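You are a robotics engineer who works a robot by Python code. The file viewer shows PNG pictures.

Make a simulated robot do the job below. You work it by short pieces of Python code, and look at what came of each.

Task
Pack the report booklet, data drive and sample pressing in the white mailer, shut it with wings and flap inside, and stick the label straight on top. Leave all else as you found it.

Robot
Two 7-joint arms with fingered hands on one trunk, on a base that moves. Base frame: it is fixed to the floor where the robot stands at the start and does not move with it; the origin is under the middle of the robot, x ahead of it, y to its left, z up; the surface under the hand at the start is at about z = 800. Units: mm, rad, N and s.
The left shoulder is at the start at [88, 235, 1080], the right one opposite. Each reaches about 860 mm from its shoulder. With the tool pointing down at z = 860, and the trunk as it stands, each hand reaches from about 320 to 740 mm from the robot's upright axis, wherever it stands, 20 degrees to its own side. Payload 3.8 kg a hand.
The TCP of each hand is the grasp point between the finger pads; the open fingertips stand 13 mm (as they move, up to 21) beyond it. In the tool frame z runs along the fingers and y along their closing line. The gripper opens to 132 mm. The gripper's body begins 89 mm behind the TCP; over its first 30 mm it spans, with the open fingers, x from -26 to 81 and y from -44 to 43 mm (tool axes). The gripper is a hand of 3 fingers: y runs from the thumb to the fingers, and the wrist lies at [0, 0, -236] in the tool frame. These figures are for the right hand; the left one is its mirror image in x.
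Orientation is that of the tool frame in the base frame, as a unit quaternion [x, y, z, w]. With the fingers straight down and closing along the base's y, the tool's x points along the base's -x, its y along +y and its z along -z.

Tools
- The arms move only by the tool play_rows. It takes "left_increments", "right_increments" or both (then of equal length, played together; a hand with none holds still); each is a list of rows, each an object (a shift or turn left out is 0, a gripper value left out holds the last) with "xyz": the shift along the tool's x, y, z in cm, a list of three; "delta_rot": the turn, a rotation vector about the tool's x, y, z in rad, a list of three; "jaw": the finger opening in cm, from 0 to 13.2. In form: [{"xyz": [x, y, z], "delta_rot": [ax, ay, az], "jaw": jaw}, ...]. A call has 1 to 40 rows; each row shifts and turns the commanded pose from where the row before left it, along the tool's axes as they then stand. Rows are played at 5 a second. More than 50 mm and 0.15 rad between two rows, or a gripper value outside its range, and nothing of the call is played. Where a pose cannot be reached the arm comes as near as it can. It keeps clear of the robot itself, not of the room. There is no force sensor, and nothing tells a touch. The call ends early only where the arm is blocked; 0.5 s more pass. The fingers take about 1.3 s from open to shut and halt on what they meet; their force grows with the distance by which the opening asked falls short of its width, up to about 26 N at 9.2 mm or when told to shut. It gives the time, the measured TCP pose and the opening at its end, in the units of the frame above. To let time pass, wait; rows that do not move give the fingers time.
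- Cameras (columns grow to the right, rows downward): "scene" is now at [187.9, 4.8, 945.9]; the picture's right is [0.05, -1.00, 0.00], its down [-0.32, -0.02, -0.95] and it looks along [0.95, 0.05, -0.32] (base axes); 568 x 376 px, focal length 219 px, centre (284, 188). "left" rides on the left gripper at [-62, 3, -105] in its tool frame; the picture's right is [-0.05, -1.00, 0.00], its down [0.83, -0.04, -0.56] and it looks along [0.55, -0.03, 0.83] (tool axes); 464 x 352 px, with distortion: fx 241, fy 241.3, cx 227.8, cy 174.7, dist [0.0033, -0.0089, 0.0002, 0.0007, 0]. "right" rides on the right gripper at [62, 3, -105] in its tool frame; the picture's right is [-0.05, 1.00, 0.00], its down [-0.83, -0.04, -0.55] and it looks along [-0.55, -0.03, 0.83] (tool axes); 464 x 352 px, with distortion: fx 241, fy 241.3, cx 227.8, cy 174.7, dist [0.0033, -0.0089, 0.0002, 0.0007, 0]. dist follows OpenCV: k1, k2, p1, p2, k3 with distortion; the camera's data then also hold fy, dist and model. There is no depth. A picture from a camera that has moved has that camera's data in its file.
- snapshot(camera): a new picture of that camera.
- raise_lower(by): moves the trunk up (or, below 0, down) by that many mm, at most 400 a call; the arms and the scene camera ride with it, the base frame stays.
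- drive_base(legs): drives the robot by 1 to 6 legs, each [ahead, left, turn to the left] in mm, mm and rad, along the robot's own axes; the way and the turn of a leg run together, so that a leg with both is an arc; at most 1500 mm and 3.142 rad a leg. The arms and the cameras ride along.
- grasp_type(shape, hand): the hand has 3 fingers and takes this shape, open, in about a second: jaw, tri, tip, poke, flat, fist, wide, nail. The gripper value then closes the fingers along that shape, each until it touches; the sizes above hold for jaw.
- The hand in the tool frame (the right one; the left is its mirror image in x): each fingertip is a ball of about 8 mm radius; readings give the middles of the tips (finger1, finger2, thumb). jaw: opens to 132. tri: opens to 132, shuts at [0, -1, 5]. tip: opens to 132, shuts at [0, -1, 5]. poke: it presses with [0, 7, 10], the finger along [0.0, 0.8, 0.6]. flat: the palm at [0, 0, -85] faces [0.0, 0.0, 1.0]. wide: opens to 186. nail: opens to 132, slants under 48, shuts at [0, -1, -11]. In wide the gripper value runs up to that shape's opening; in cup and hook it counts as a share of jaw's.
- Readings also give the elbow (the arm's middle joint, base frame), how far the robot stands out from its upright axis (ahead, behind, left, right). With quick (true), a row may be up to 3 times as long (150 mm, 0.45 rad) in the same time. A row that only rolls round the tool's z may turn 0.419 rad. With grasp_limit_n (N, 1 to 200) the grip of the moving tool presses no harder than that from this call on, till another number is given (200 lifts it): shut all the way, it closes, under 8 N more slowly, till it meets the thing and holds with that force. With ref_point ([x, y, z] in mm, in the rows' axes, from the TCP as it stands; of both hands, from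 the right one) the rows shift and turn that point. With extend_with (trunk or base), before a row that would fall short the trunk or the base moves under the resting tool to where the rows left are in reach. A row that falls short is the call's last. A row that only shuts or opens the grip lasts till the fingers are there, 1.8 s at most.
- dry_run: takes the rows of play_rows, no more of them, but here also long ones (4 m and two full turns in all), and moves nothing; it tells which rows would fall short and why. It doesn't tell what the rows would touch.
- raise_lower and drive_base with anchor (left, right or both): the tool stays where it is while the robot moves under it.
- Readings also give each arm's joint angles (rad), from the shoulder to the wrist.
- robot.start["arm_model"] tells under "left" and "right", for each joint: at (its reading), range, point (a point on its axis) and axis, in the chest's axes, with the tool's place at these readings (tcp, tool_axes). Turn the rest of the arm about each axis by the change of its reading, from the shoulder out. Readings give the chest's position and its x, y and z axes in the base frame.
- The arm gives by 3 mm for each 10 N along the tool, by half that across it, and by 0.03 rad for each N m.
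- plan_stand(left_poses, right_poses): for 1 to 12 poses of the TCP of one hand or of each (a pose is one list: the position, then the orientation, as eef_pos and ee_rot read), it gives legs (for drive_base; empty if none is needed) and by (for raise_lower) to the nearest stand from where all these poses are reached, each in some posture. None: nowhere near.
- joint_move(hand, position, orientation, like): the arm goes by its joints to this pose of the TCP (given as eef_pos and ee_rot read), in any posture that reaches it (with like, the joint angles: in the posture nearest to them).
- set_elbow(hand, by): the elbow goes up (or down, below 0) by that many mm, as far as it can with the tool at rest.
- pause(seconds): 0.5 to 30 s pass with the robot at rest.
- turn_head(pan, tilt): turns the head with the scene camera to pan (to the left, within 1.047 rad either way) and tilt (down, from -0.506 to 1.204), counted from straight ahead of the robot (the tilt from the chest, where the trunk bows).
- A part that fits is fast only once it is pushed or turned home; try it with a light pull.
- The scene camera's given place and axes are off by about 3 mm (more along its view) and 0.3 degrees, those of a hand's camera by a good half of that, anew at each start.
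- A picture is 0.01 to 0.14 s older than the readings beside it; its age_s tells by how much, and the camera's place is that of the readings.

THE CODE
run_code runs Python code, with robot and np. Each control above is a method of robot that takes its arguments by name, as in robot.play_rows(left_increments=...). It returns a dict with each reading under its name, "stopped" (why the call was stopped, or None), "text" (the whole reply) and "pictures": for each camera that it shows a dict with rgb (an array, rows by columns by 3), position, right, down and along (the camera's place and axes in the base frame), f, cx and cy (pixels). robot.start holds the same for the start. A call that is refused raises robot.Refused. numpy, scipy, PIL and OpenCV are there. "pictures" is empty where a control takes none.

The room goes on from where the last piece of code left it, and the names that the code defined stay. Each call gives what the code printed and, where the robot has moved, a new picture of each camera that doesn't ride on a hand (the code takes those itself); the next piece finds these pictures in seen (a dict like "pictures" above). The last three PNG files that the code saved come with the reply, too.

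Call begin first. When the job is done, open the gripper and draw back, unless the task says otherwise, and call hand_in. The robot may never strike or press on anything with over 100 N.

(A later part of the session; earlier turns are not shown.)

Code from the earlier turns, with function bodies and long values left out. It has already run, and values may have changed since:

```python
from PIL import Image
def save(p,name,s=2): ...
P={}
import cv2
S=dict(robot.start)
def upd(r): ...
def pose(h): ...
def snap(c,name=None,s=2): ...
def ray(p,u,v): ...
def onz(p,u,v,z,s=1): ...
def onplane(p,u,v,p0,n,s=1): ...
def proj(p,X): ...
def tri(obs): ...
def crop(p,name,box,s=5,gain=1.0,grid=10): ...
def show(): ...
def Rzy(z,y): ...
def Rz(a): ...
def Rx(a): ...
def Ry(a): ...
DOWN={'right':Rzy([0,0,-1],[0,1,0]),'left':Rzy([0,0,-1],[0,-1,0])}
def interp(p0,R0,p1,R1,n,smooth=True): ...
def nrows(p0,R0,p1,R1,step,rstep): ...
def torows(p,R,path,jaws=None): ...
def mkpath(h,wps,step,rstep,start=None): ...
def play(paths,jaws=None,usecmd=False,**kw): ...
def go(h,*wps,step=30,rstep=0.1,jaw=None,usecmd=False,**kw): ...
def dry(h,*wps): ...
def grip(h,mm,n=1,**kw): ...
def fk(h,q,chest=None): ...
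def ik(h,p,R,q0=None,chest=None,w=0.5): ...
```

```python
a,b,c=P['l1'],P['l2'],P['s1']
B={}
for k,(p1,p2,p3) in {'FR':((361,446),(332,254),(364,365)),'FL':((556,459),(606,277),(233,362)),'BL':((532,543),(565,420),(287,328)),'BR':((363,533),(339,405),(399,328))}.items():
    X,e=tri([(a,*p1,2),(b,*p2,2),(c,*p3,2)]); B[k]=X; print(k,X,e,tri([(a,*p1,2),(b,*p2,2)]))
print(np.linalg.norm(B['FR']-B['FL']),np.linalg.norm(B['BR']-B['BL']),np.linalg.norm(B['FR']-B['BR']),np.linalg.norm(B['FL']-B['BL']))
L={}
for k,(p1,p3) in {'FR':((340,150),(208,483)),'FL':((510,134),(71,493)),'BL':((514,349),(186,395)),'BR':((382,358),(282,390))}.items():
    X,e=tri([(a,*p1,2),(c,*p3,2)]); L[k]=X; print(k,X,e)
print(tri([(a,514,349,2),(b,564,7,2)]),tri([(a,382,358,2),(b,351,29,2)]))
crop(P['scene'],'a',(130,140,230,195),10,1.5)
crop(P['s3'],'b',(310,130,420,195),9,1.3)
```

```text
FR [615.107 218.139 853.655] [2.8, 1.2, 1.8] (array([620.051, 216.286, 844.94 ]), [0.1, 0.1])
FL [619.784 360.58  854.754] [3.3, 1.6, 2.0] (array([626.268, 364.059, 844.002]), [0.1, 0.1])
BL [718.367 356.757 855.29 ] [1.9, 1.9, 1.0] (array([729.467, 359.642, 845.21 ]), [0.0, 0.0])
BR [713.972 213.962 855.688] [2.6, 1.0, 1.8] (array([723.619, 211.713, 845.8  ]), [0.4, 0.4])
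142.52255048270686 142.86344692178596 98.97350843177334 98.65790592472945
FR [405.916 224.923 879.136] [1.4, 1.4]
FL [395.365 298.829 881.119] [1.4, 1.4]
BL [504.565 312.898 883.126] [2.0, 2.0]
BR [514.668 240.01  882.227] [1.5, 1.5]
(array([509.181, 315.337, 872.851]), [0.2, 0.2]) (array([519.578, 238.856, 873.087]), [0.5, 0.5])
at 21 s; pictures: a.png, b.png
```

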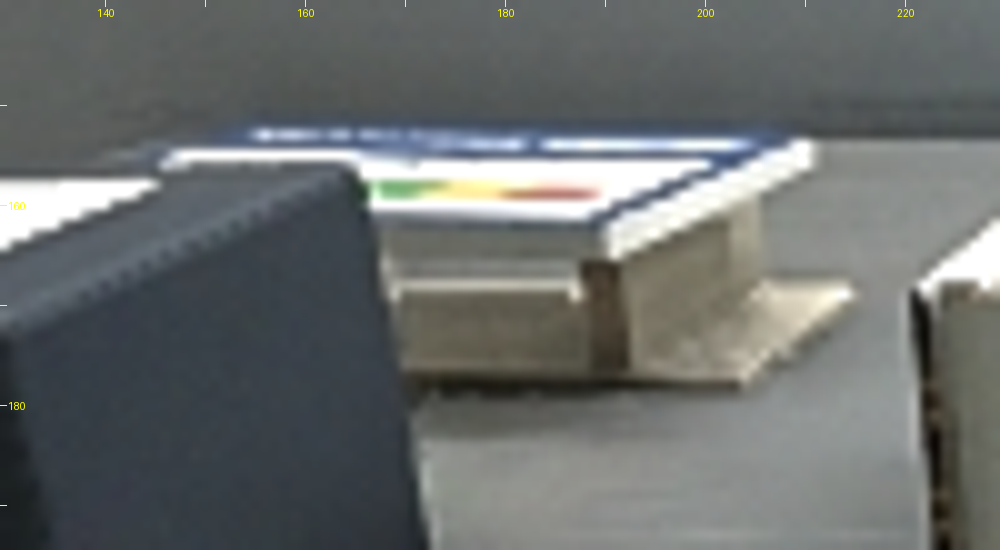

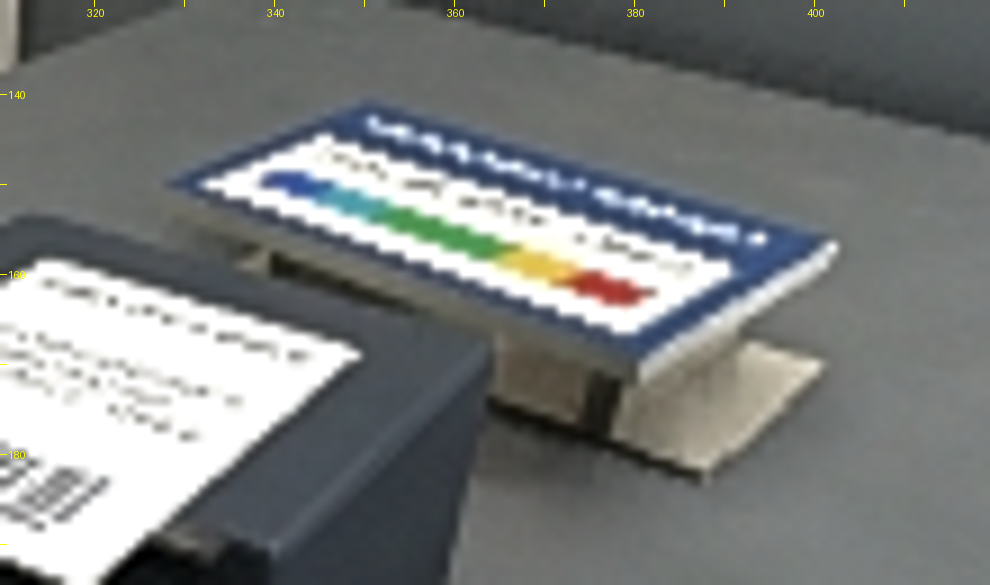

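```python
go('right',([400,-300,1060],DOWN['right']))
go('left',([420,280,1020],None),([400,0,1040],None))
upd(robot.turn_head(pan=0,tilt=0.0))
ims=[]
for j in (132,105,55,0):
    grip('left',j); p=snap('scene'); ims.append(p['rgb'][20:260,164:404])
for sh,j in (('nail',100),('nail',20)):
    upd(robot.grasp_type(shape=sh,hand='left')); grip('left',j); p=snap('scene'); ims.append(p['rgb'][20:260,164:404])
m=np.vstack([np.hstack(ims[:3]),np.hstack(ims[3:])])
Image.fromarray(np.clip(m*1.4,0,255).astype(np.uint8)).resize((1440,960),Image.BICUBIC).save('a.png')
print({k:v for k,v in p.items() if k!='rgb'})
```

```text
right at [ 399.6 -300.2 1059.3] err [-0.4 -0.2 -0.7] rot err 0.003 gap 131.8
left at [ 401.6   -1.8 1040.1] err [ 1.6 -1.8  0.1] rot err 0.000 gap 131.8
left gap 131.8 [[-12.4, 74.5, 5.4], [12.2, 73.1, 4.6], [0.7, -75.4, 3.8]]
left gap 102.7 [[-12.0, 55.7, 6.2], [12.1, 56.2, 5.1], [-0.2, -56.5, 4.6]]
left gap 51.9 [[-12.1, 32.3, 5.2], [12.6, 33.1, 4.6], [0.1, -34.9, 4.0]]
left gap 0.0 [[-12.1, 5.4, 5.0], [12.3, 5.2, 5.1], [-0.1, -5.6, 4.2]]
left gap 98.4 [[-11.3, 56.7, 5.0], [11.4, 56.7, 5.6], [-0.1, -58.2, 4.3]]
left gap 19.0 [[-11.5, 16.8, -10.9], [11.5, 16.7, -10.9], [-0.2, -20.1, -12.2]]
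{'position': array([ 198.1,   -0.1, 1114.1]), 'right': array([-0.001, -1.   ,  0.   ]), 'down': array([ 0.001,  0.   , -1.   ]), 'along': array([ 1.   , -0.001,  0.001]), 'f': 218.8, 'cx': 284.0, 'cy': 188.0, 'age_s': 0.05}
at 40 s; pictures: scene, a.png
```

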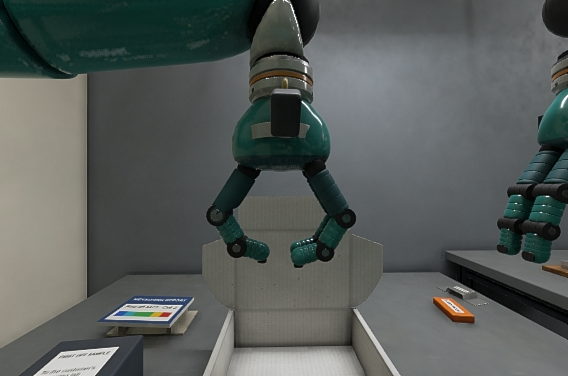

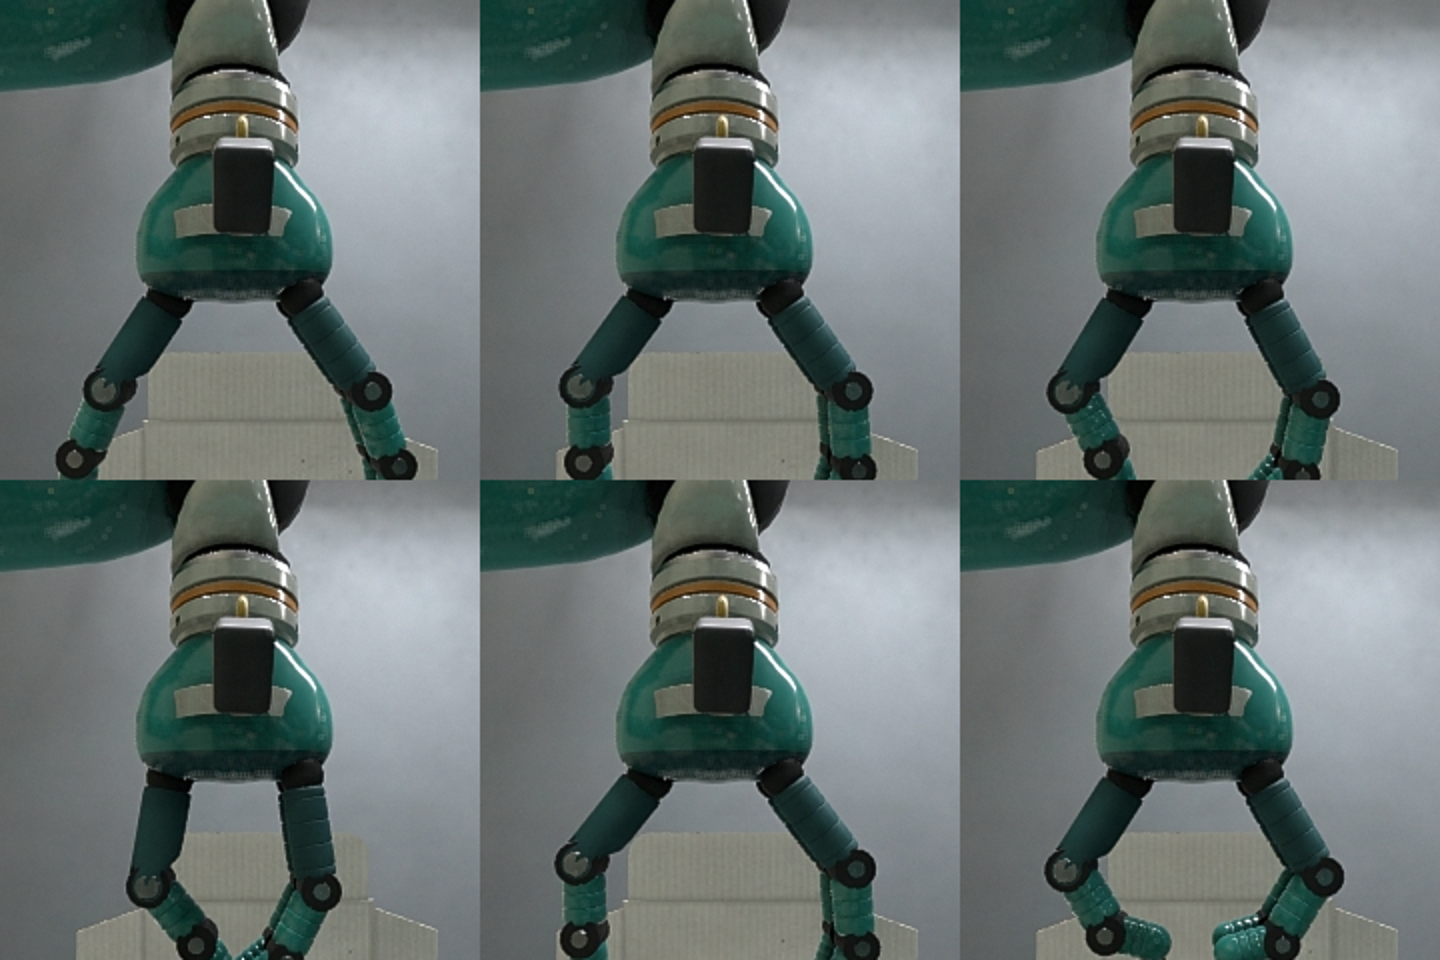

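```python
ims=[]
for sh,js in (('jaw',(120,105,55,20,0)),('tip',(0,)),('poke',(None,)),('flat',(None,)),('fist',(None,))):
    upd(robot.grasp_type(shape=sh,hand='left'))
    for j in js:
        if j is not None: grip('left',j,3)
        else: print(sh,S['left_fingertips'])
        p=snap('scene'); ims.append(p['rgb'][150:300,184:384])
m=np.vstack([np.hstack(ims[:3]),np.hstack(ims[3:6]),np.hstack(ims[6:])])
Image.fromarray(np.clip(m*1.4,0,255).astype(np.uint8)).resize((1500,1125),Image.BICUBIC).save('a.png')
upd(robot.grasp_type(shape='jaw',hand='left'))
```

```text
left gap 118.8 [[-12.2, 67.3, 5.4], [11.4, 66.2, 6.4], [-0.2, -68.2, 4.8]]
left gap 103.9 [[-11.4, 60.8, 5.3], [12.2, 60.4, 5.3], [-0.2, -61.4, 4.1]]
left gap 55.2 [[-12.0, 35.1, 4.9], [12.1, 34.4, 4.8], [0.3, -36.7, 4.4]]
left gap 18.7 [[-12.0, 17.1, 4.9], [11.5, 17.4, 4.8], [0.1, -18.9, 3.6]]
left gap 0.0 [[-13.2, 2.2, 3.6], [12.1, 1.7, 4.3], [0.0, -0.9, 1.5]]
left gap 0.0 [[-11.6, 0.9, 4.1], [12.2, 0.5, 4.4], [0.4, -1.5, 1.7]]
poke [[-12.3, 15.9, -17.8], [12.9, 15.4, -18.6], [0.2, 26.1, -13.4]]
flat [[-11.6, 12.8, 14.0], [12.1, 11.1, 13.9], [-0.2, 19.5, 2.9]]
fist [[-11.1, -37.6, -74.0], [12.3, -36.1, -76.3], [0.1, 22.1, -11.4]]
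at 60 s; pictures: scene, a.png
```

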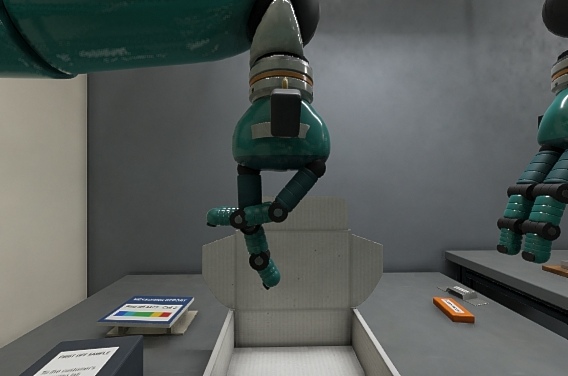

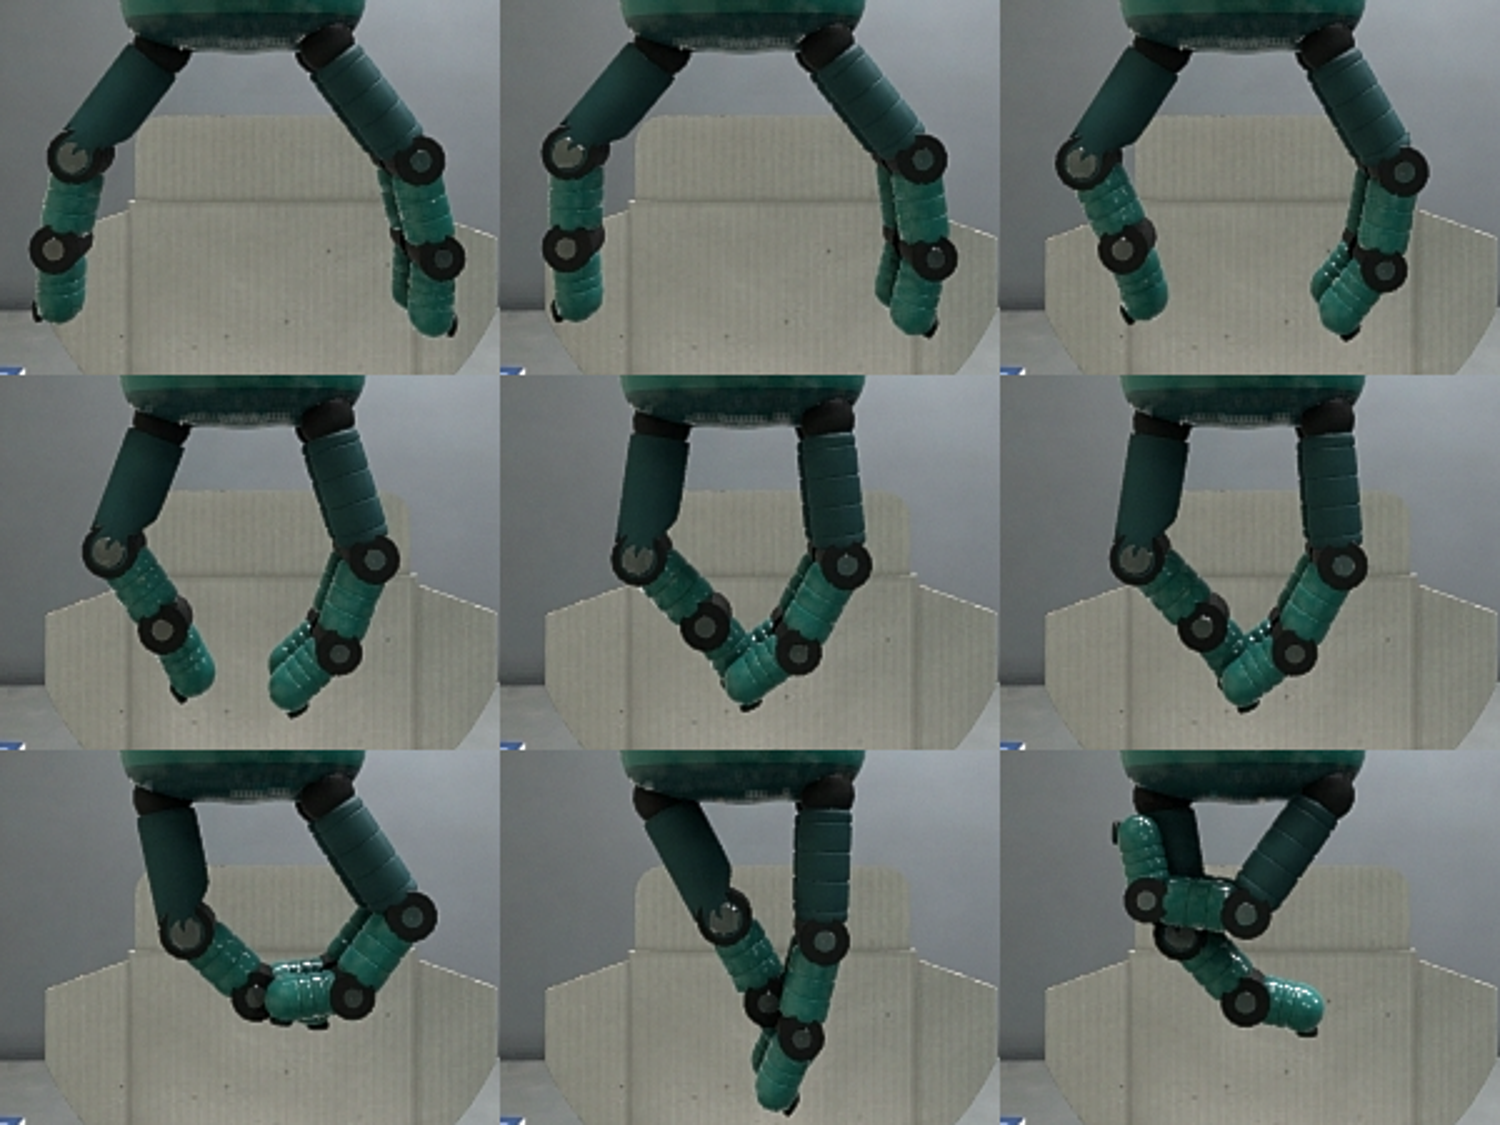

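```python
upd(robot.pause(seconds=2)); print(S['left_fingertips'])
upd(robot.grasp_type(shape='wide',hand='left')); upd(robot.pause(seconds=1.5))
ims=[]
for j in (148,165,186):
    grip('left',j,4); p=snap('scene'); ims.append(p['rgb'][150:300,144:424])
Image.fromarray(np.clip(np.vstack(ims)*1.4,0,255).astype(np.uint8)).resize((700,1125),Image.BICUBIC).save('a.png')
go('left',([440,-15,1040],DOWN['left'])); snap('left','l3')
go('left',([540,-15,1000],DOWN['left'])); snap('left','l4')
show()
```

```text
[[-11.7, -58.2, -46.2], [12.9, -58.0, -45.4], [0.3, -10.5, 11.3]]
left gap 58.0 [[-11.6, -58.2, -44.8], [12.1, -58.9, -45.3], [-0.1, -16.5, 12.3]]
left gap 58.0 [[-12.4, -58.6, -44.7], [11.5, -58.7, -45.6], [0.1, -13.4, 12.6]]
left gap 61.0 [[-11.9, -61.2, -44.0], [12.1, -60.8, -44.7], [-0.4, -26.2, 14.2]]
left at [ 441.   -12.8 1040.8] err [1.  2.2 0.8] rot err 0.003 gap 61.0
left at [538.1 -14.5 999.9] err [-1.9  0.5 -0.1] rot err 0.006 gap 60.9
left [538.1 -14.5 999.9] x [ 1.     0.    -0.006] y [-0.    -1.    -0.002] z [-0.006  0.002 -1.   ] gap 60.9 q [1.723, 0.372, -1.206, 0.998, 1.567, -1.653, -0.595]
right [ 400.2 -299.7 1059.5] x [-1.    -0.002 -0.002] y [-0.002  1.    -0.002] z [ 0.002 -0.002 -1.   ] gap 131.8 q [1.335, 1.403, -0.852, 1.965, 1.768, -1.766, -0.67]
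t 90.5 base [-2.3, 0.4, 0.003] trunk [-480.0, 2.0]
at 91 s; pictures: scene, a.png, l3.png, l4.png
```

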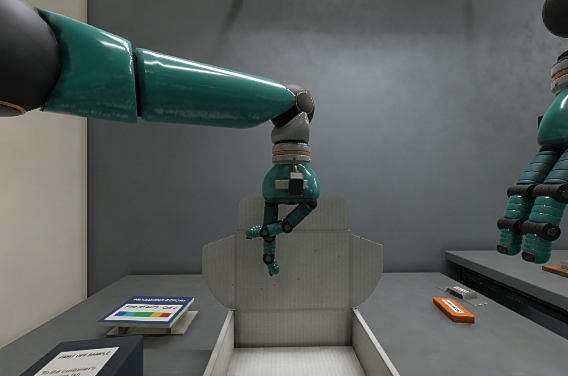

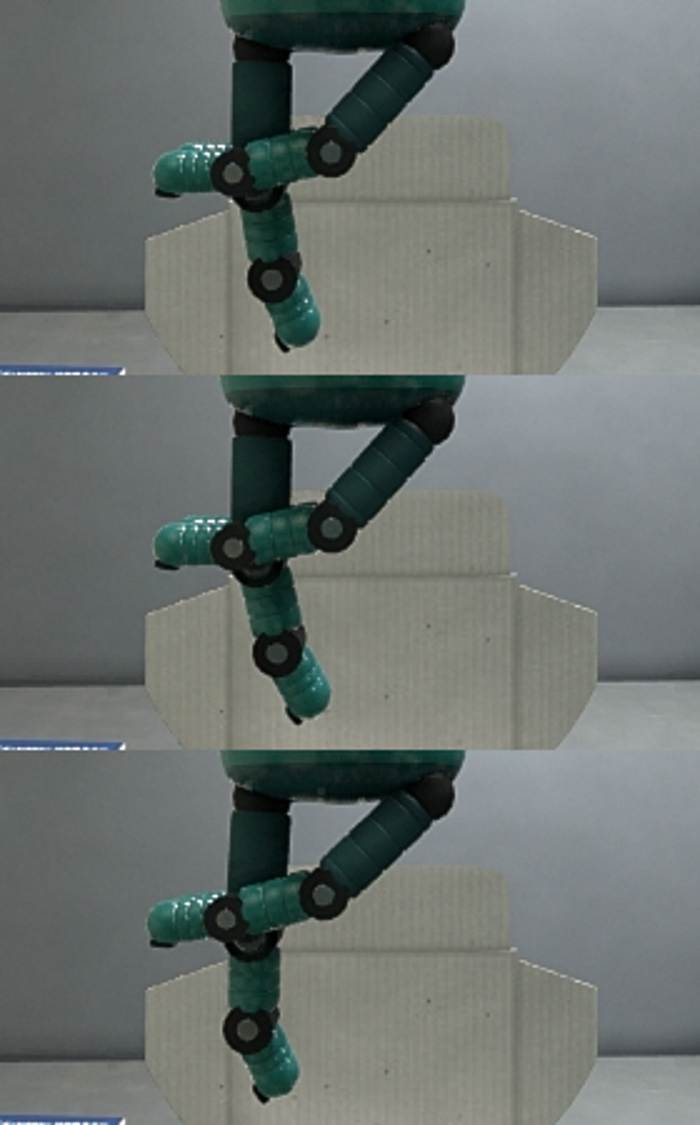

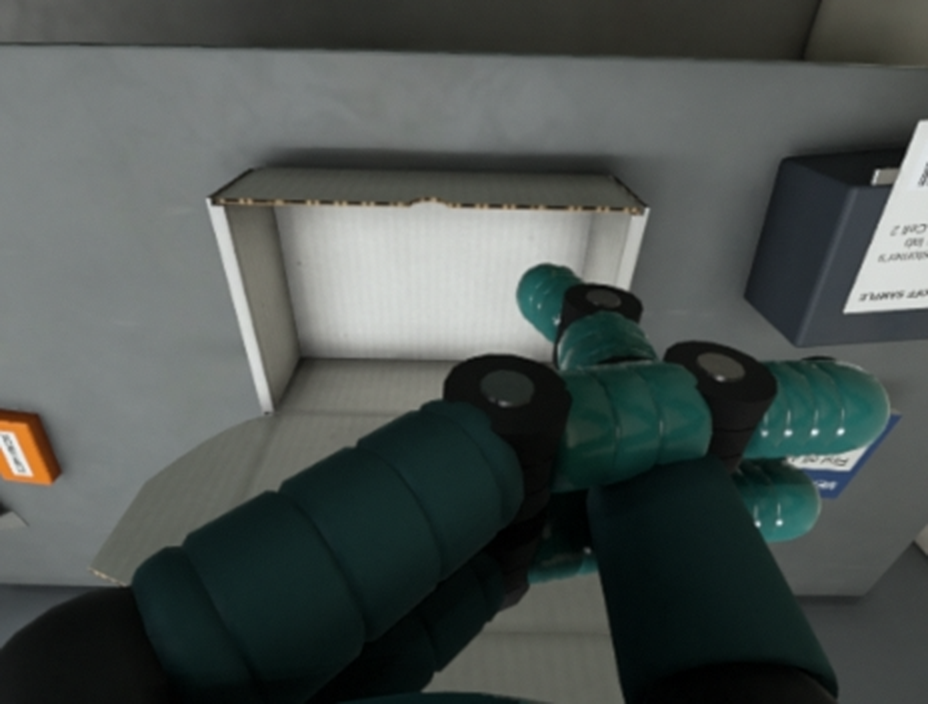

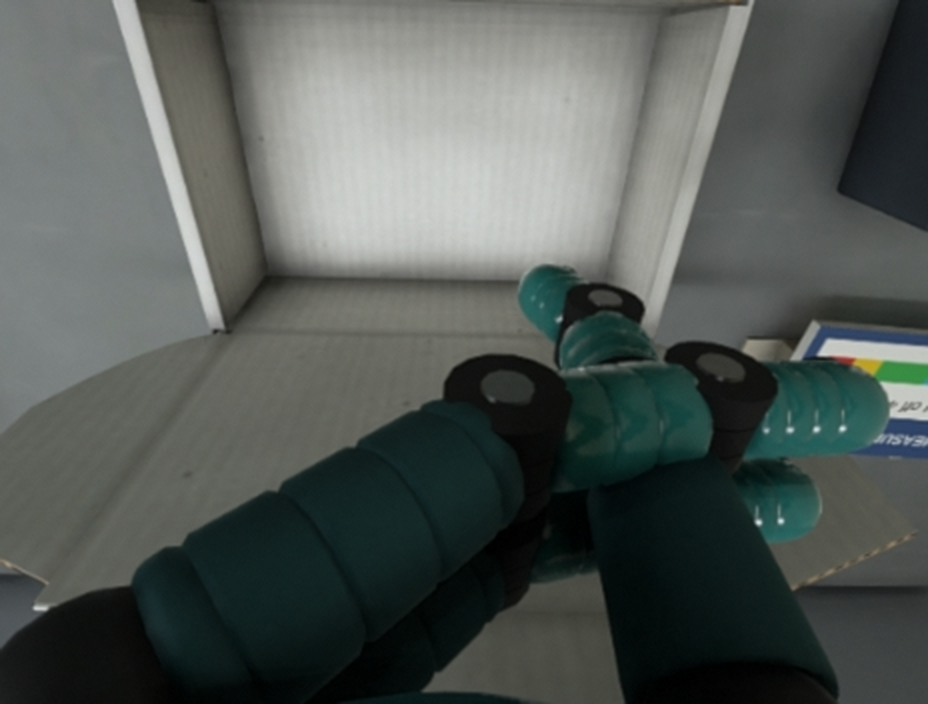

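```python
go('left',([400,0,1040],DOWN['left']))
ims=[]
for sh in ('fist','flat','poke','jaw'):
    r=upd(robot.grasp_type(shape=sh,hand='left')); upd(robot.pause(seconds=1.5)); print(sh,S['left_finger_gap'],S['left_fingertips'])
    p=snap('scene'); ims.append(p['rgb'][150:300,184:384])
m=np.vstack([np.hstack(ims[:2]),np.hstack(ims[2:])])
Image.fromarray(np.clip(m*1.4,0,255).astype(np.uint8)).resize((1200,900),Image.BICUBIC).save('a.png')
```

```text
left at [ 401.9    0.3 1038.8] err [ 1.9  0.3 -1.2] rot err 0.006 gap 60.9
fist 0.0 [[-12.1, -34.9, -79.5], [12.9, -35.4, -79.4], [0.0, 19.8, -12.1]]
flat 125.9 [[-11.6, -21.8, 1.7], [11.9, -27.2, -1.2], [-0.2, 26.9, -0.8]]
poke 0.0 [[-11.9, -13.7, -40.7], [11.5, -13.4, -40.7], [-0.2, 42.0, -20.5]]
jaw 131.8 [[-11.4, 73.3, 6.4], [11.8, 73.3, 4.8], [-0.2, -74.4, 4.2]]
at 105 s; pictures: scene, a.png
```

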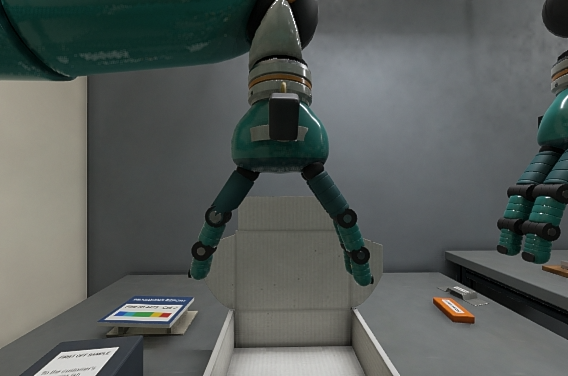

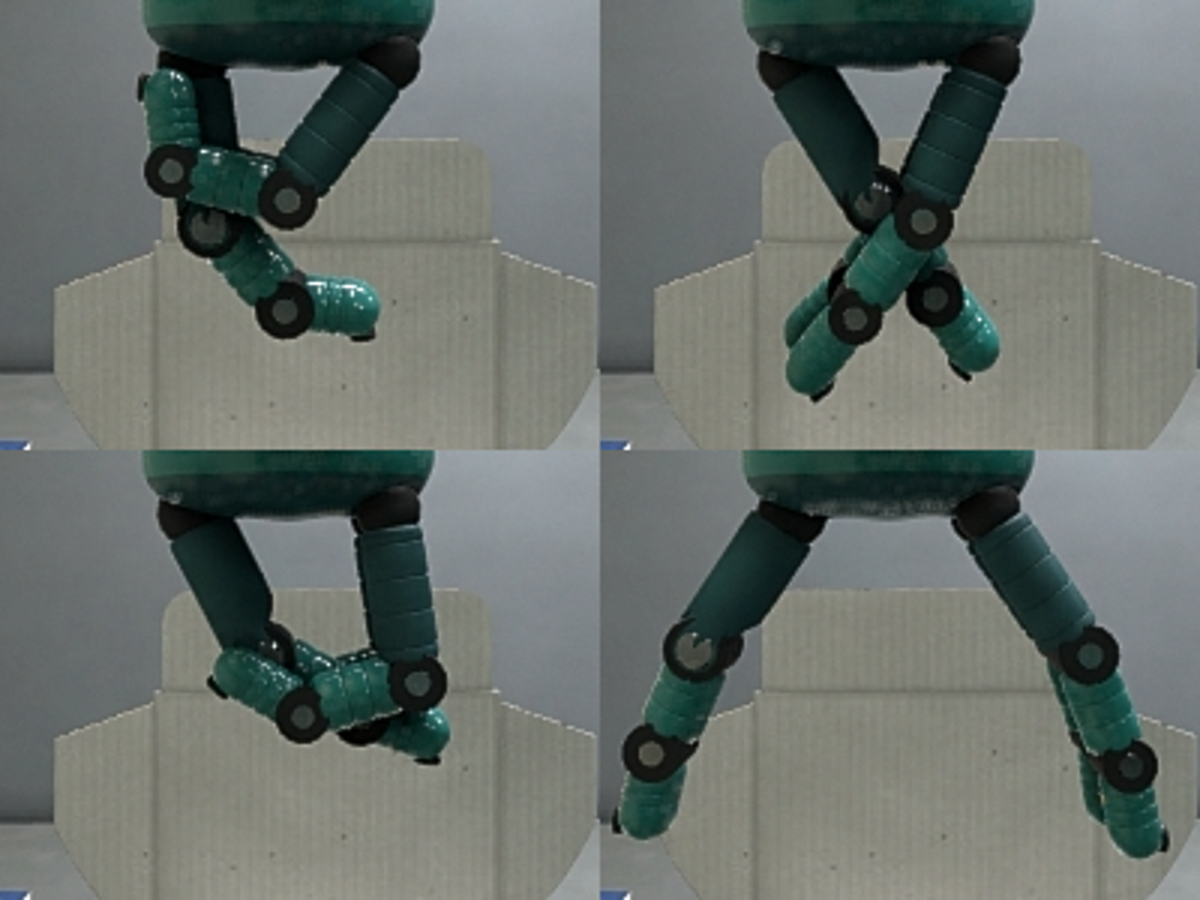

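```python
upd(robot.grasp_type(shape='wide',hand='left')); upd(robot.pause(seconds=1))
ims=[]
for j in (146,165,186):
    grip('left',j,4); p=snap('scene'); ims.append(p['rgb'][150:300,144:424])
Image.fromarray(np.clip(np.vstack(ims)*1.4,0,255).astype(np.uint8)).resize((700,1125),Image.BICUBIC).save('a.png')
go('left',([440,-15,1040],DOWN['left'])); snap('left','l3')
go('left',([520,-15,1000],DOWN['left'])); snap('left','l4')
```

```text
left gap 144.1 [[-13.1, 81.2, 0.4], [11.8, 81.3, 1.4], [0.2, -82.3, 1.4]]
left gap 164.0 [[-12.3, 89.9, -5.0], [12.0, 89.6, -5.8], [-0.3, -92.4, -6.9]]
left gap 185.7 [[-12.8, 101.8, -13.1], [11.7, 102.5, -12.7], [0.4, -100.8, -15.5]]
left at [ 440.2  -17.  1041.2] err [ 0.2 -2.   1.2] rot err 0.008 gap 185.7
left at [ 517.3  -14.8 1001.4] err [-2.7  0.2  1.4] rot err 0.008 gap 185.7
at 114 s; pictures: scene, a.png, l3.png, l4.png
```

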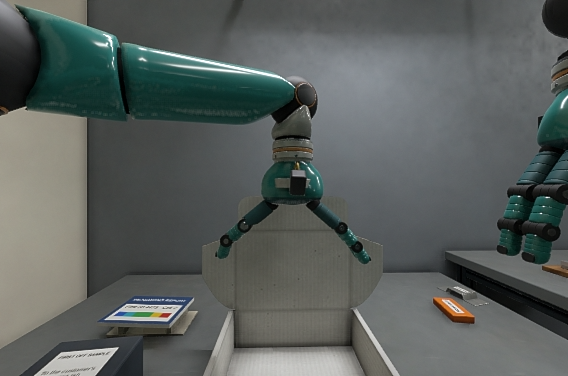

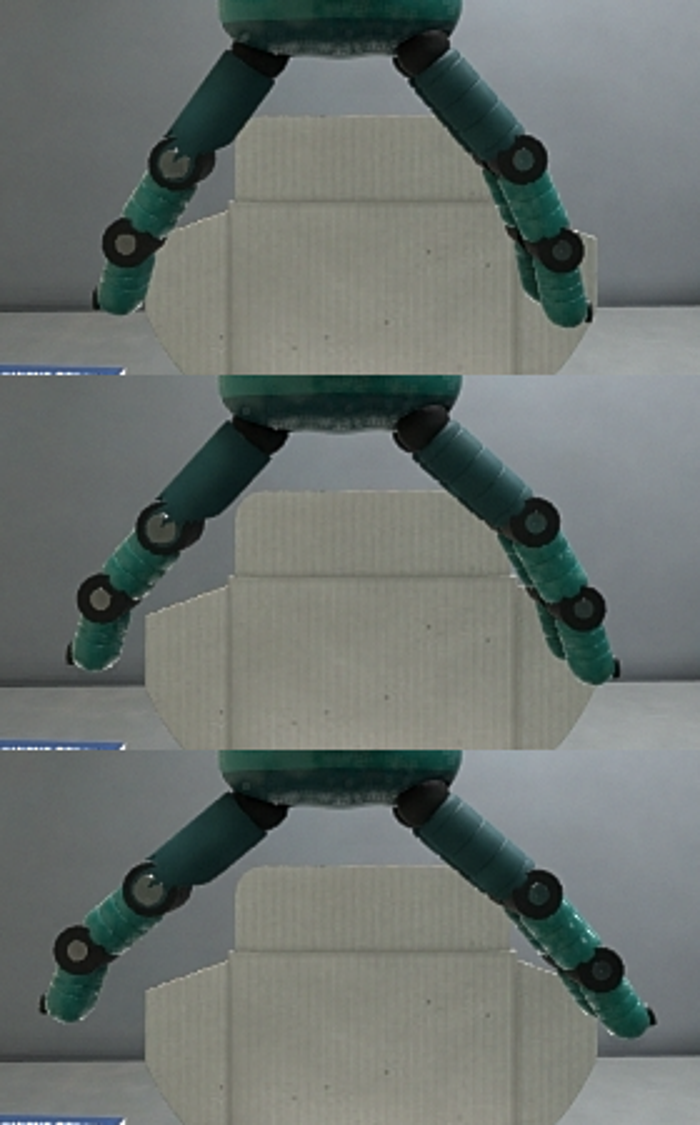

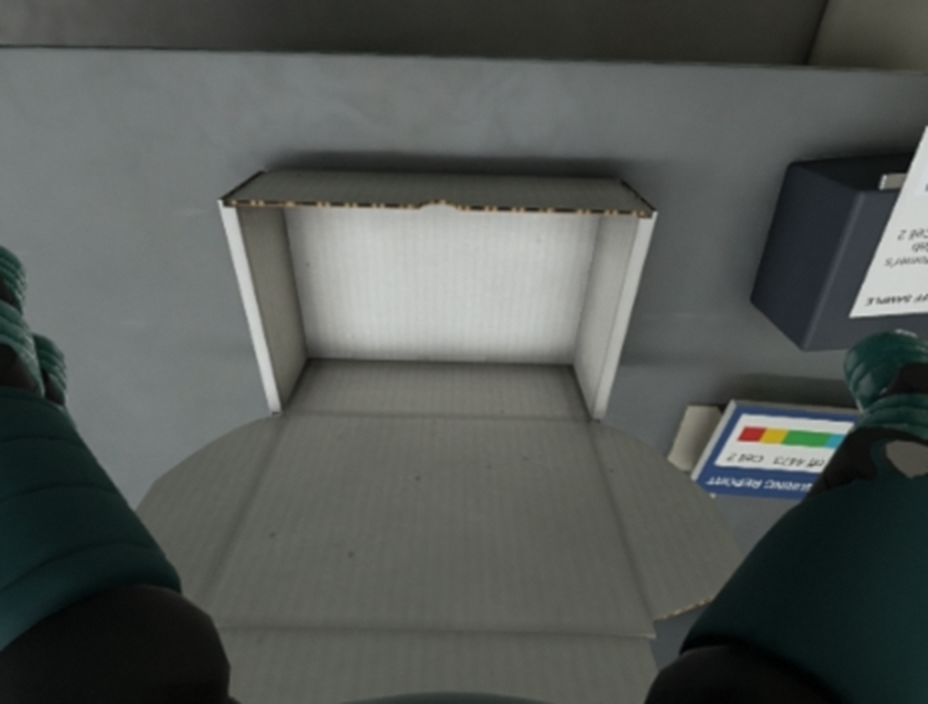

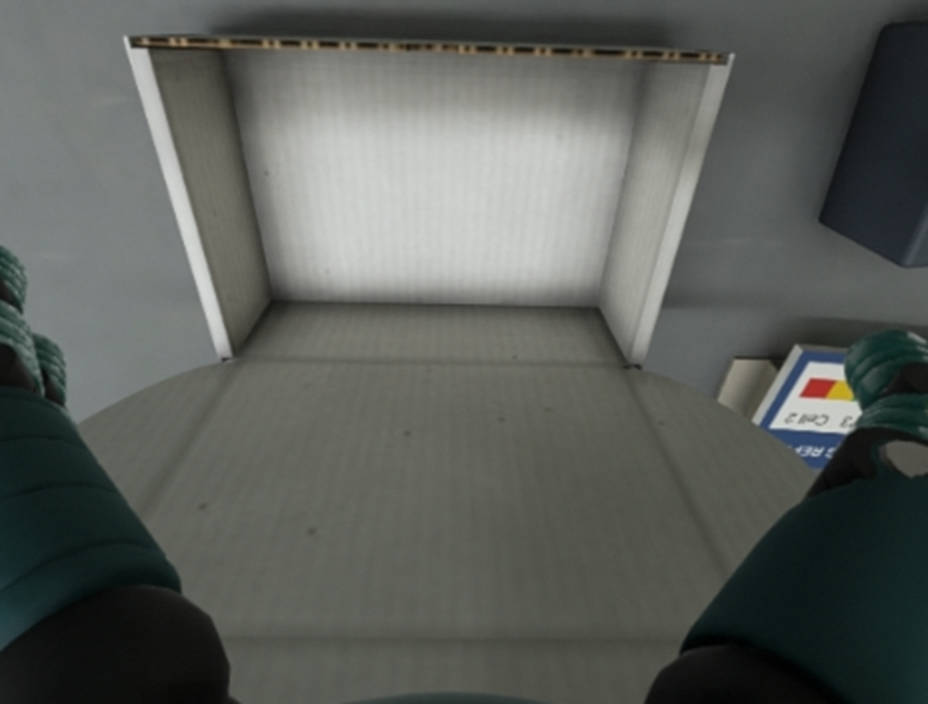

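```python
a,b=P['l3'],P['l4']
for k,(p1,p2) in {'FR out':((218,200),(124,37)),'FL out':((657,212),(735,55)),'FR in':((236,207),(146,48)),'FL in':((639,218),(712,65)),
 'BR top out':((272,412),(221,359)),'BR top in':((283,412),(233,357)),'BL top in':((594,417),(629,363)),'BL top out':((604,418),(641,365)),
 'floor BR':((308,358),(272,300)),'floor BL':((573,364),(599,307)),'spot1':((351,554),(311,532)),'spot2':((418,478),(407,434)),'spot3':((523,458),(548,409)),'floor spot':((308,265),(267,174))}.items():
    print(k,tri([(a,*p1,2),(b,*p2,2)]))
```

```text
FR out (array([ 465.736, -154.149,  866.976]), [0.8, 0.8])
FL out (array([459.417, 103.134, 863.852]), [0.1, 0.1])
FR in (array([ 469.008, -144.433,  868.715]), [1.5, 1.5])
FL in (array([463.527,  93.733, 864.412]), [0.6, 0.6])
BR top out (array([ 629.905, -150.026,  863.648]), [1.4, 1.4])
BR top in (array([ 622.097, -138.057,  871.955]), [1.5, 1.5])
BL top in (array([634.41 , 106.955, 845.88 ]), [0.0, 0.0])
BL top out (array([637.617, 116.771, 842.915]), [0.0, 0.0])
floor BR (array([ 626.32 , -140.216,  793.754]), [1.4, 1.4])
floor BL (array([628.641, 102.217, 779.363]), [0.5, 0.5])
spot1 (array([620.843, -65.125, 987.885]), [1.5, 1.5])
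spot2 (array([640.884, -33.567, 912.638]), [1.0, 1.0])
spot3 (array([630.501,  42.643, 899.534]), [0.8, 0.8])
floor spot (array([ 539.032, -131.435,  788.454]), [1.1, 1.1])
at 114 s; pictures: none, as the robot has not moved
```

```python
upd(robot.pause(seconds=0.5)); c=snap('left'); print(c['position'],b['position'],c['along'],b['along'],np.abs(c['rgb'].astype(int)-b['rgb']).mean())
for k,(p1,p2,z) in {'FR out':((218,200),(124,37),872),'FL out':((657,212),(735,55),872),'FR in':((236,207),(146,48),872),'FL in':((639,218),(712,65),872),
 'BR top out':((272,412),(221,359),872),'BL top out':((604,418),(641,365),872),
 'floor BR':((308,358),(272,300),803),'floor BL':((573,364),(599,307),803)}.items():
    print(k,onz(a,*p1,z,2),onz(b,*p2,z,2))
g1=cv2.cvtColor(b['rgb'],cv2.COLOR_RGB2GRAY).astype(np.float32)[:150]; g2=cv2.cvtColor(c['rgb'],cv2.COLOR_RGB2GRAY).astype(np.float32)[:150]
print(cv2.phaseCorrelate(g1,g2))
```

```text
[ 455.3  -18.8 1105.1] [ 456.4  -18.8 1105.9] [ 0.556  0.036 -0.83 ] [ 0.554  0.035 -0.832] 1.4454594435736676
FR out [ 463.803 -150.855  872.   ] [ 465.77  -152.195  872.   ]
FL out [456.997  99.494 872.   ] [459.345  99.164 872.   ]
FR in [ 467.283 -141.384  872.   ] [ 469.28  -144.314  872.   ]
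FL in [461.003  90.14  872.   ] [463.436  90.784 872.   ]
BR top out [ 621.151 -144.785  872.   ] [ 625.058 -146.935  872.   ]
BL top out [612.626 103.769 872.   ] [617.601 101.816 872.   ]
floor BR [ 618.97  -135.707  803.   ] [ 622.001 -137.969  803.   ]
floor BL [612.206  94.007 803.   ] [616.378  93.896 803.   ]
((0.15744425641668158, -0.1602024760059777), 0.9745462846226163)
at 114 s; pictures: scene
```

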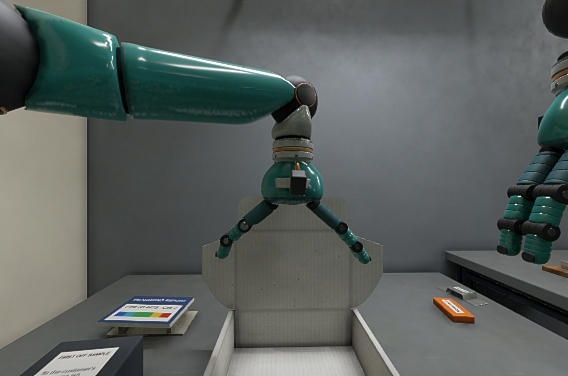

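```python
go('left',([430,-15,1050],None),([420,280,1070],None))
upd(robot.turn_head(pan=0,tilt=0.4))
r=upd(robot.raise_lower(by=-90))
r=upd(robot.drive_base(legs=[[100,0,0]])); print(r['text'])
show()
dry('left',([675,288,950],DOWN['left']),([675,288,840],None),([675,288,950],None),([520,288,950],None),([540,-23,950],None),([540,-23,812],None))
```

```text
left at [ 421.7  283.9 1068.4] err [ 1.7  3.9 -1.6] rot err 0.000 gap 185.7
time_s: 122.1
left_eef_pos: [518.3, 281.9, 976.3]
left_ee_rot: [1.0, 0.001, 0.001, -0.001]
left_finger_gap: 185.7
left_shape: wide
left_fingertips: [[-12.8, 101.8, -13.1], [11.7, 102.5, -12.7], [0.4, -100.8, -15.5]]
left_joint angles: [1.431, 1.41, -0.496, 2.079, 1.785, -1.944, -0.513]
left_elbow: [355.7, 506.5, 1100.8]
right_eef_pos: [497.2, -299.9, 969.3]
right_ee_rot: [0.0, 1.0, 0.0, 0.0]
right_finger_gap: 131.8
right_shape: jaw
right_fingertips: [[12.4, 74.6, 4.2], [-12.4, 74.0, 5.4], [-0.5, -75.3, 3.2]]
right_joint angles: [1.3, 1.508, -0.4, 2.147, 1.819, -1.894, -0.55]
right_elbow: [325.3, -521.9, 1104.6]
trunk travel left (down, up): [-390.0, 92.0]
robot x, y, heading: [95.0, -1.2, 0.004]
stands out: [472.0, 280.0, 580.0, 596.0]
chest position: [133.1, 1.3, 1091.1]
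chest axes: [[0.9052, 0.0009, -0.425], [-0.001, 1.0, 0.0], [0.425, 0.0004, 0.9052]]
head pan, tilt: [0.0, 0.398]
left [518.3 281.9 976.3] x [1.    0.002 0.002] y [ 0.002 -1.    -0.002] z [ 0.002  0.002 -1.   ] gap 185.7 q [1.431, 1.41, -0.496, 2.079, 1.785, -1.944, -0.513]
right [ 497.2 -299.9  969.3] x [-1.  0.  0.] y [0. 1. 0.] z [ 0.  0. -1.] gap 131.8 q [1.3, 1.508, -0.4, 2.147, 1.819, -1.894, -0.55]
t 122.1 base [95.0, -1.2, 0.004] trunk [-390.0, 92.0]
every row is in reach
left fingertips at the last pose, as now bent (base frame): [[527.0, -124.0, 826.0], [551.0, -124.0, 826.0], [539.0, 79.0, 829.0]]
at 122 s; pictures: scene
```

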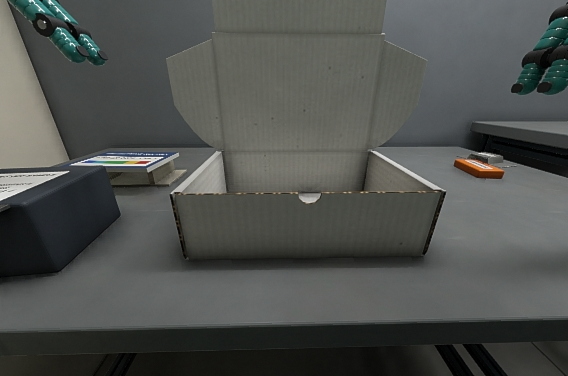

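```python
def settle(t=0.5): upd(robot.pause(seconds=t))
go('left',([600,292,960],DOWN['left']),jaw=168); settle(); snap('left','l5')
go('left',([672,290,910],DOWN['left'])); settle(); snap('left','l6'); show()
```

```text
left at [598.9 293.4 962.2] err [-1.1  1.4  2.2] rot err 0.004 gap 167.7
left at [671.8 288.9 907.3] err [-0.2 -1.1 -2.7] rot err 0.007 gap 165.7
left [671.5 289.  907.7] x [ 1.    -0.006 -0.002] y [-0.006 -1.    -0.002] z [-0.002  0.002 -1.   ] gap 165.7 q [1.623, 1.154, -0.897, 1.468, 1.508, -1.766, -0.909]
right [ 495.9 -300.8  969.2] x [-1.  0.  0.] y [0. 1. 0.] z [ 0.  0. -1.] gap 131.8 q [1.283, 1.503, -0.408, 2.147, 1.806, -1.883, -0.555]
t 125.3 base [95.4, -1.2, 0.004] trunk [-394.0, 87.0]
at 125 s; pictures: scene, l5.png, l6.png
```

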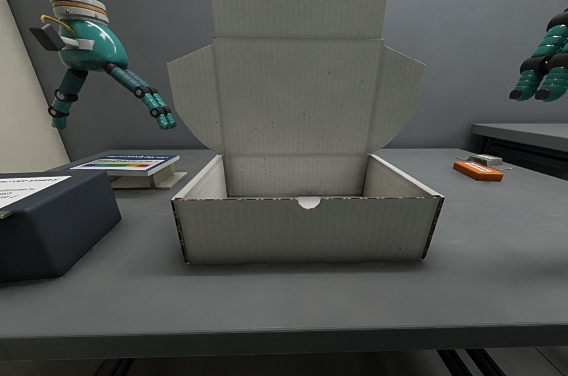

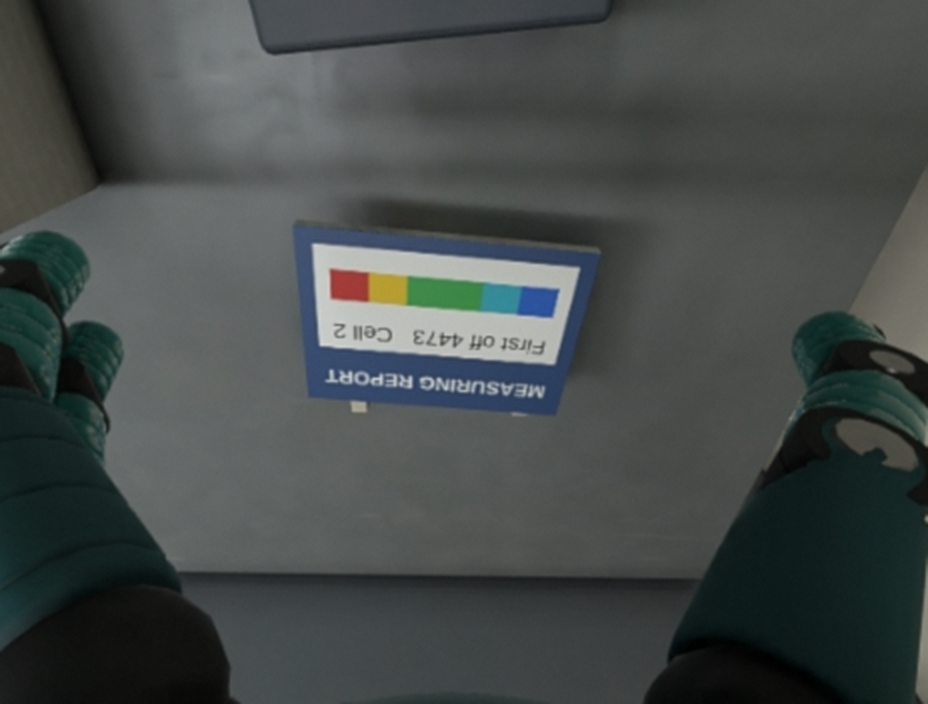

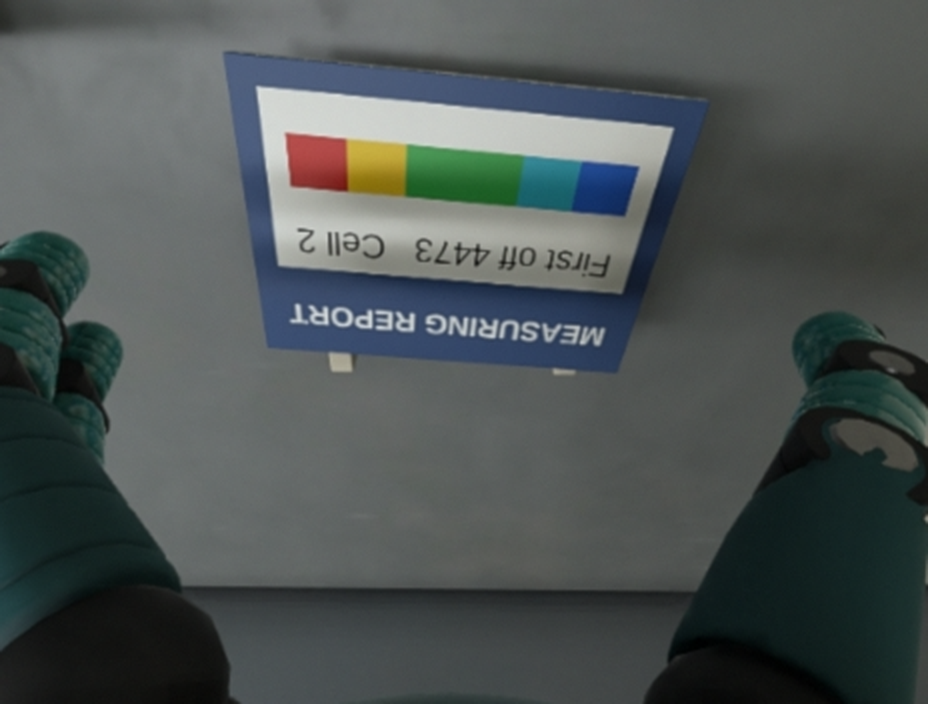

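```python
a,b=P['l5'],P['l6']
cs={'FR':((293,226),(223,52)),'FL':((600,254),(710,102)),'BL':((556,415),(618,373)),'BR':((309,397),(268,347))}
for k,(p1,p2) in cs.items(): print(k,tri([(a,*p1,2),(b,*p2,2)]),tri([(P['l1'],*{'FR':(361,446),'FL':(556,459),'BL':(532,543),'BR':(363,533)}[k],2),(b,*p2,2)]))
for z in (843,846,849):
  for im,i in((a,0),(b,1)):
    C={k:onz(im,*v[i],z,2) for k,v in cs.items()}
    d=C['FL']-C['FR']+C['BL']-C['BR']
    print(z,np.mean(list(C.values()),0),np.linalg.norm(C['FR']-C['FL']).round(1),np.linalg.norm(C['BR']-C['BL']).round(1),np.linalg.norm(C['FR']-C['BR']).round(1),np.linalg.norm(C['FL']-C['BL']).round(1),np.arctan2(-d[0],d[1]).round(3))
```

```text
FR (array([618.672, 218.178, 848.31 ]), [0.1, 0.1]) (array([618.829, 216.96 , 845.933]), [0.3, 0.3])
FL (array([624.92 , 363.493, 848.352]), [0.3, 0.3]) (array([625.153, 364.277, 845.493]), [0.8, 0.8])
BL (array([728.694, 360.079, 846.725]), [0.1, 0.1]) (array([729.25 , 360.034, 845.693]), [0.6, 0.6])
BR (array([722.613, 213.166, 846.27 ]), [0.1, 0.1]) (array([723.168, 212.544, 845.678]), [0.5, 0.5])
843 [676.219 288.626 843.   ] 148.8 149.4 104.9 105.0 -0.042
843 [675.153 289.047 843.   ] 150.4 150.1 105.9 106.0 -0.044
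846 [674.36 288.63 846.  ] 146.8 147.4 103.5 103.6 -0.042
846 [674.004 288.983 846.   ] 147.7 147.5 104.0 104.2 -0.044
849 [672.501 288.634 849.   ] 144.8 145.4 102.1 102.2 -0.042
849 [672.856 288.918 849.   ] 145.0 144.8 102.1 102.3 -0.044
at 125 s; pictures: none, as the robot has not moved
```

```python
Rb=Rz(-0.043)*DOWN['left']
go('left',([674,289,865],Rb),step=15)
go('left',([674,289,838],Rb),step=8); snap('left','l7')
grip('left',125,3,grasp_limit_n=10)
go('left',([674,289,862],Rb),step=5); snap('left','l8'); print(S['left_fingertips'])
```

```text
left at [675.1 288.  866.5] err [ 1.1 -1.   1.5] rot err 0.006 gap 165.7
left at [673.5 289.3 837.3] err [-0.5  0.3 -0.7] rot err 0.010 gap 165.7
left gap 149.7 [[-12.1, 83.2, -0.2], [12.7, 84.2, -0.1], [0.1, -80.6, -0.4]]
left at [673.1 289.8 861.1] err [-0.9  0.8 -0.9] rot err 0.012 gap 149.7
[[-12.1, 83.2, -0.2], [12.7, 84.2, -0.1], [0.1, -80.6, -0.4]]
at 130 s; pictures: scene, l7.png, l8.png
```

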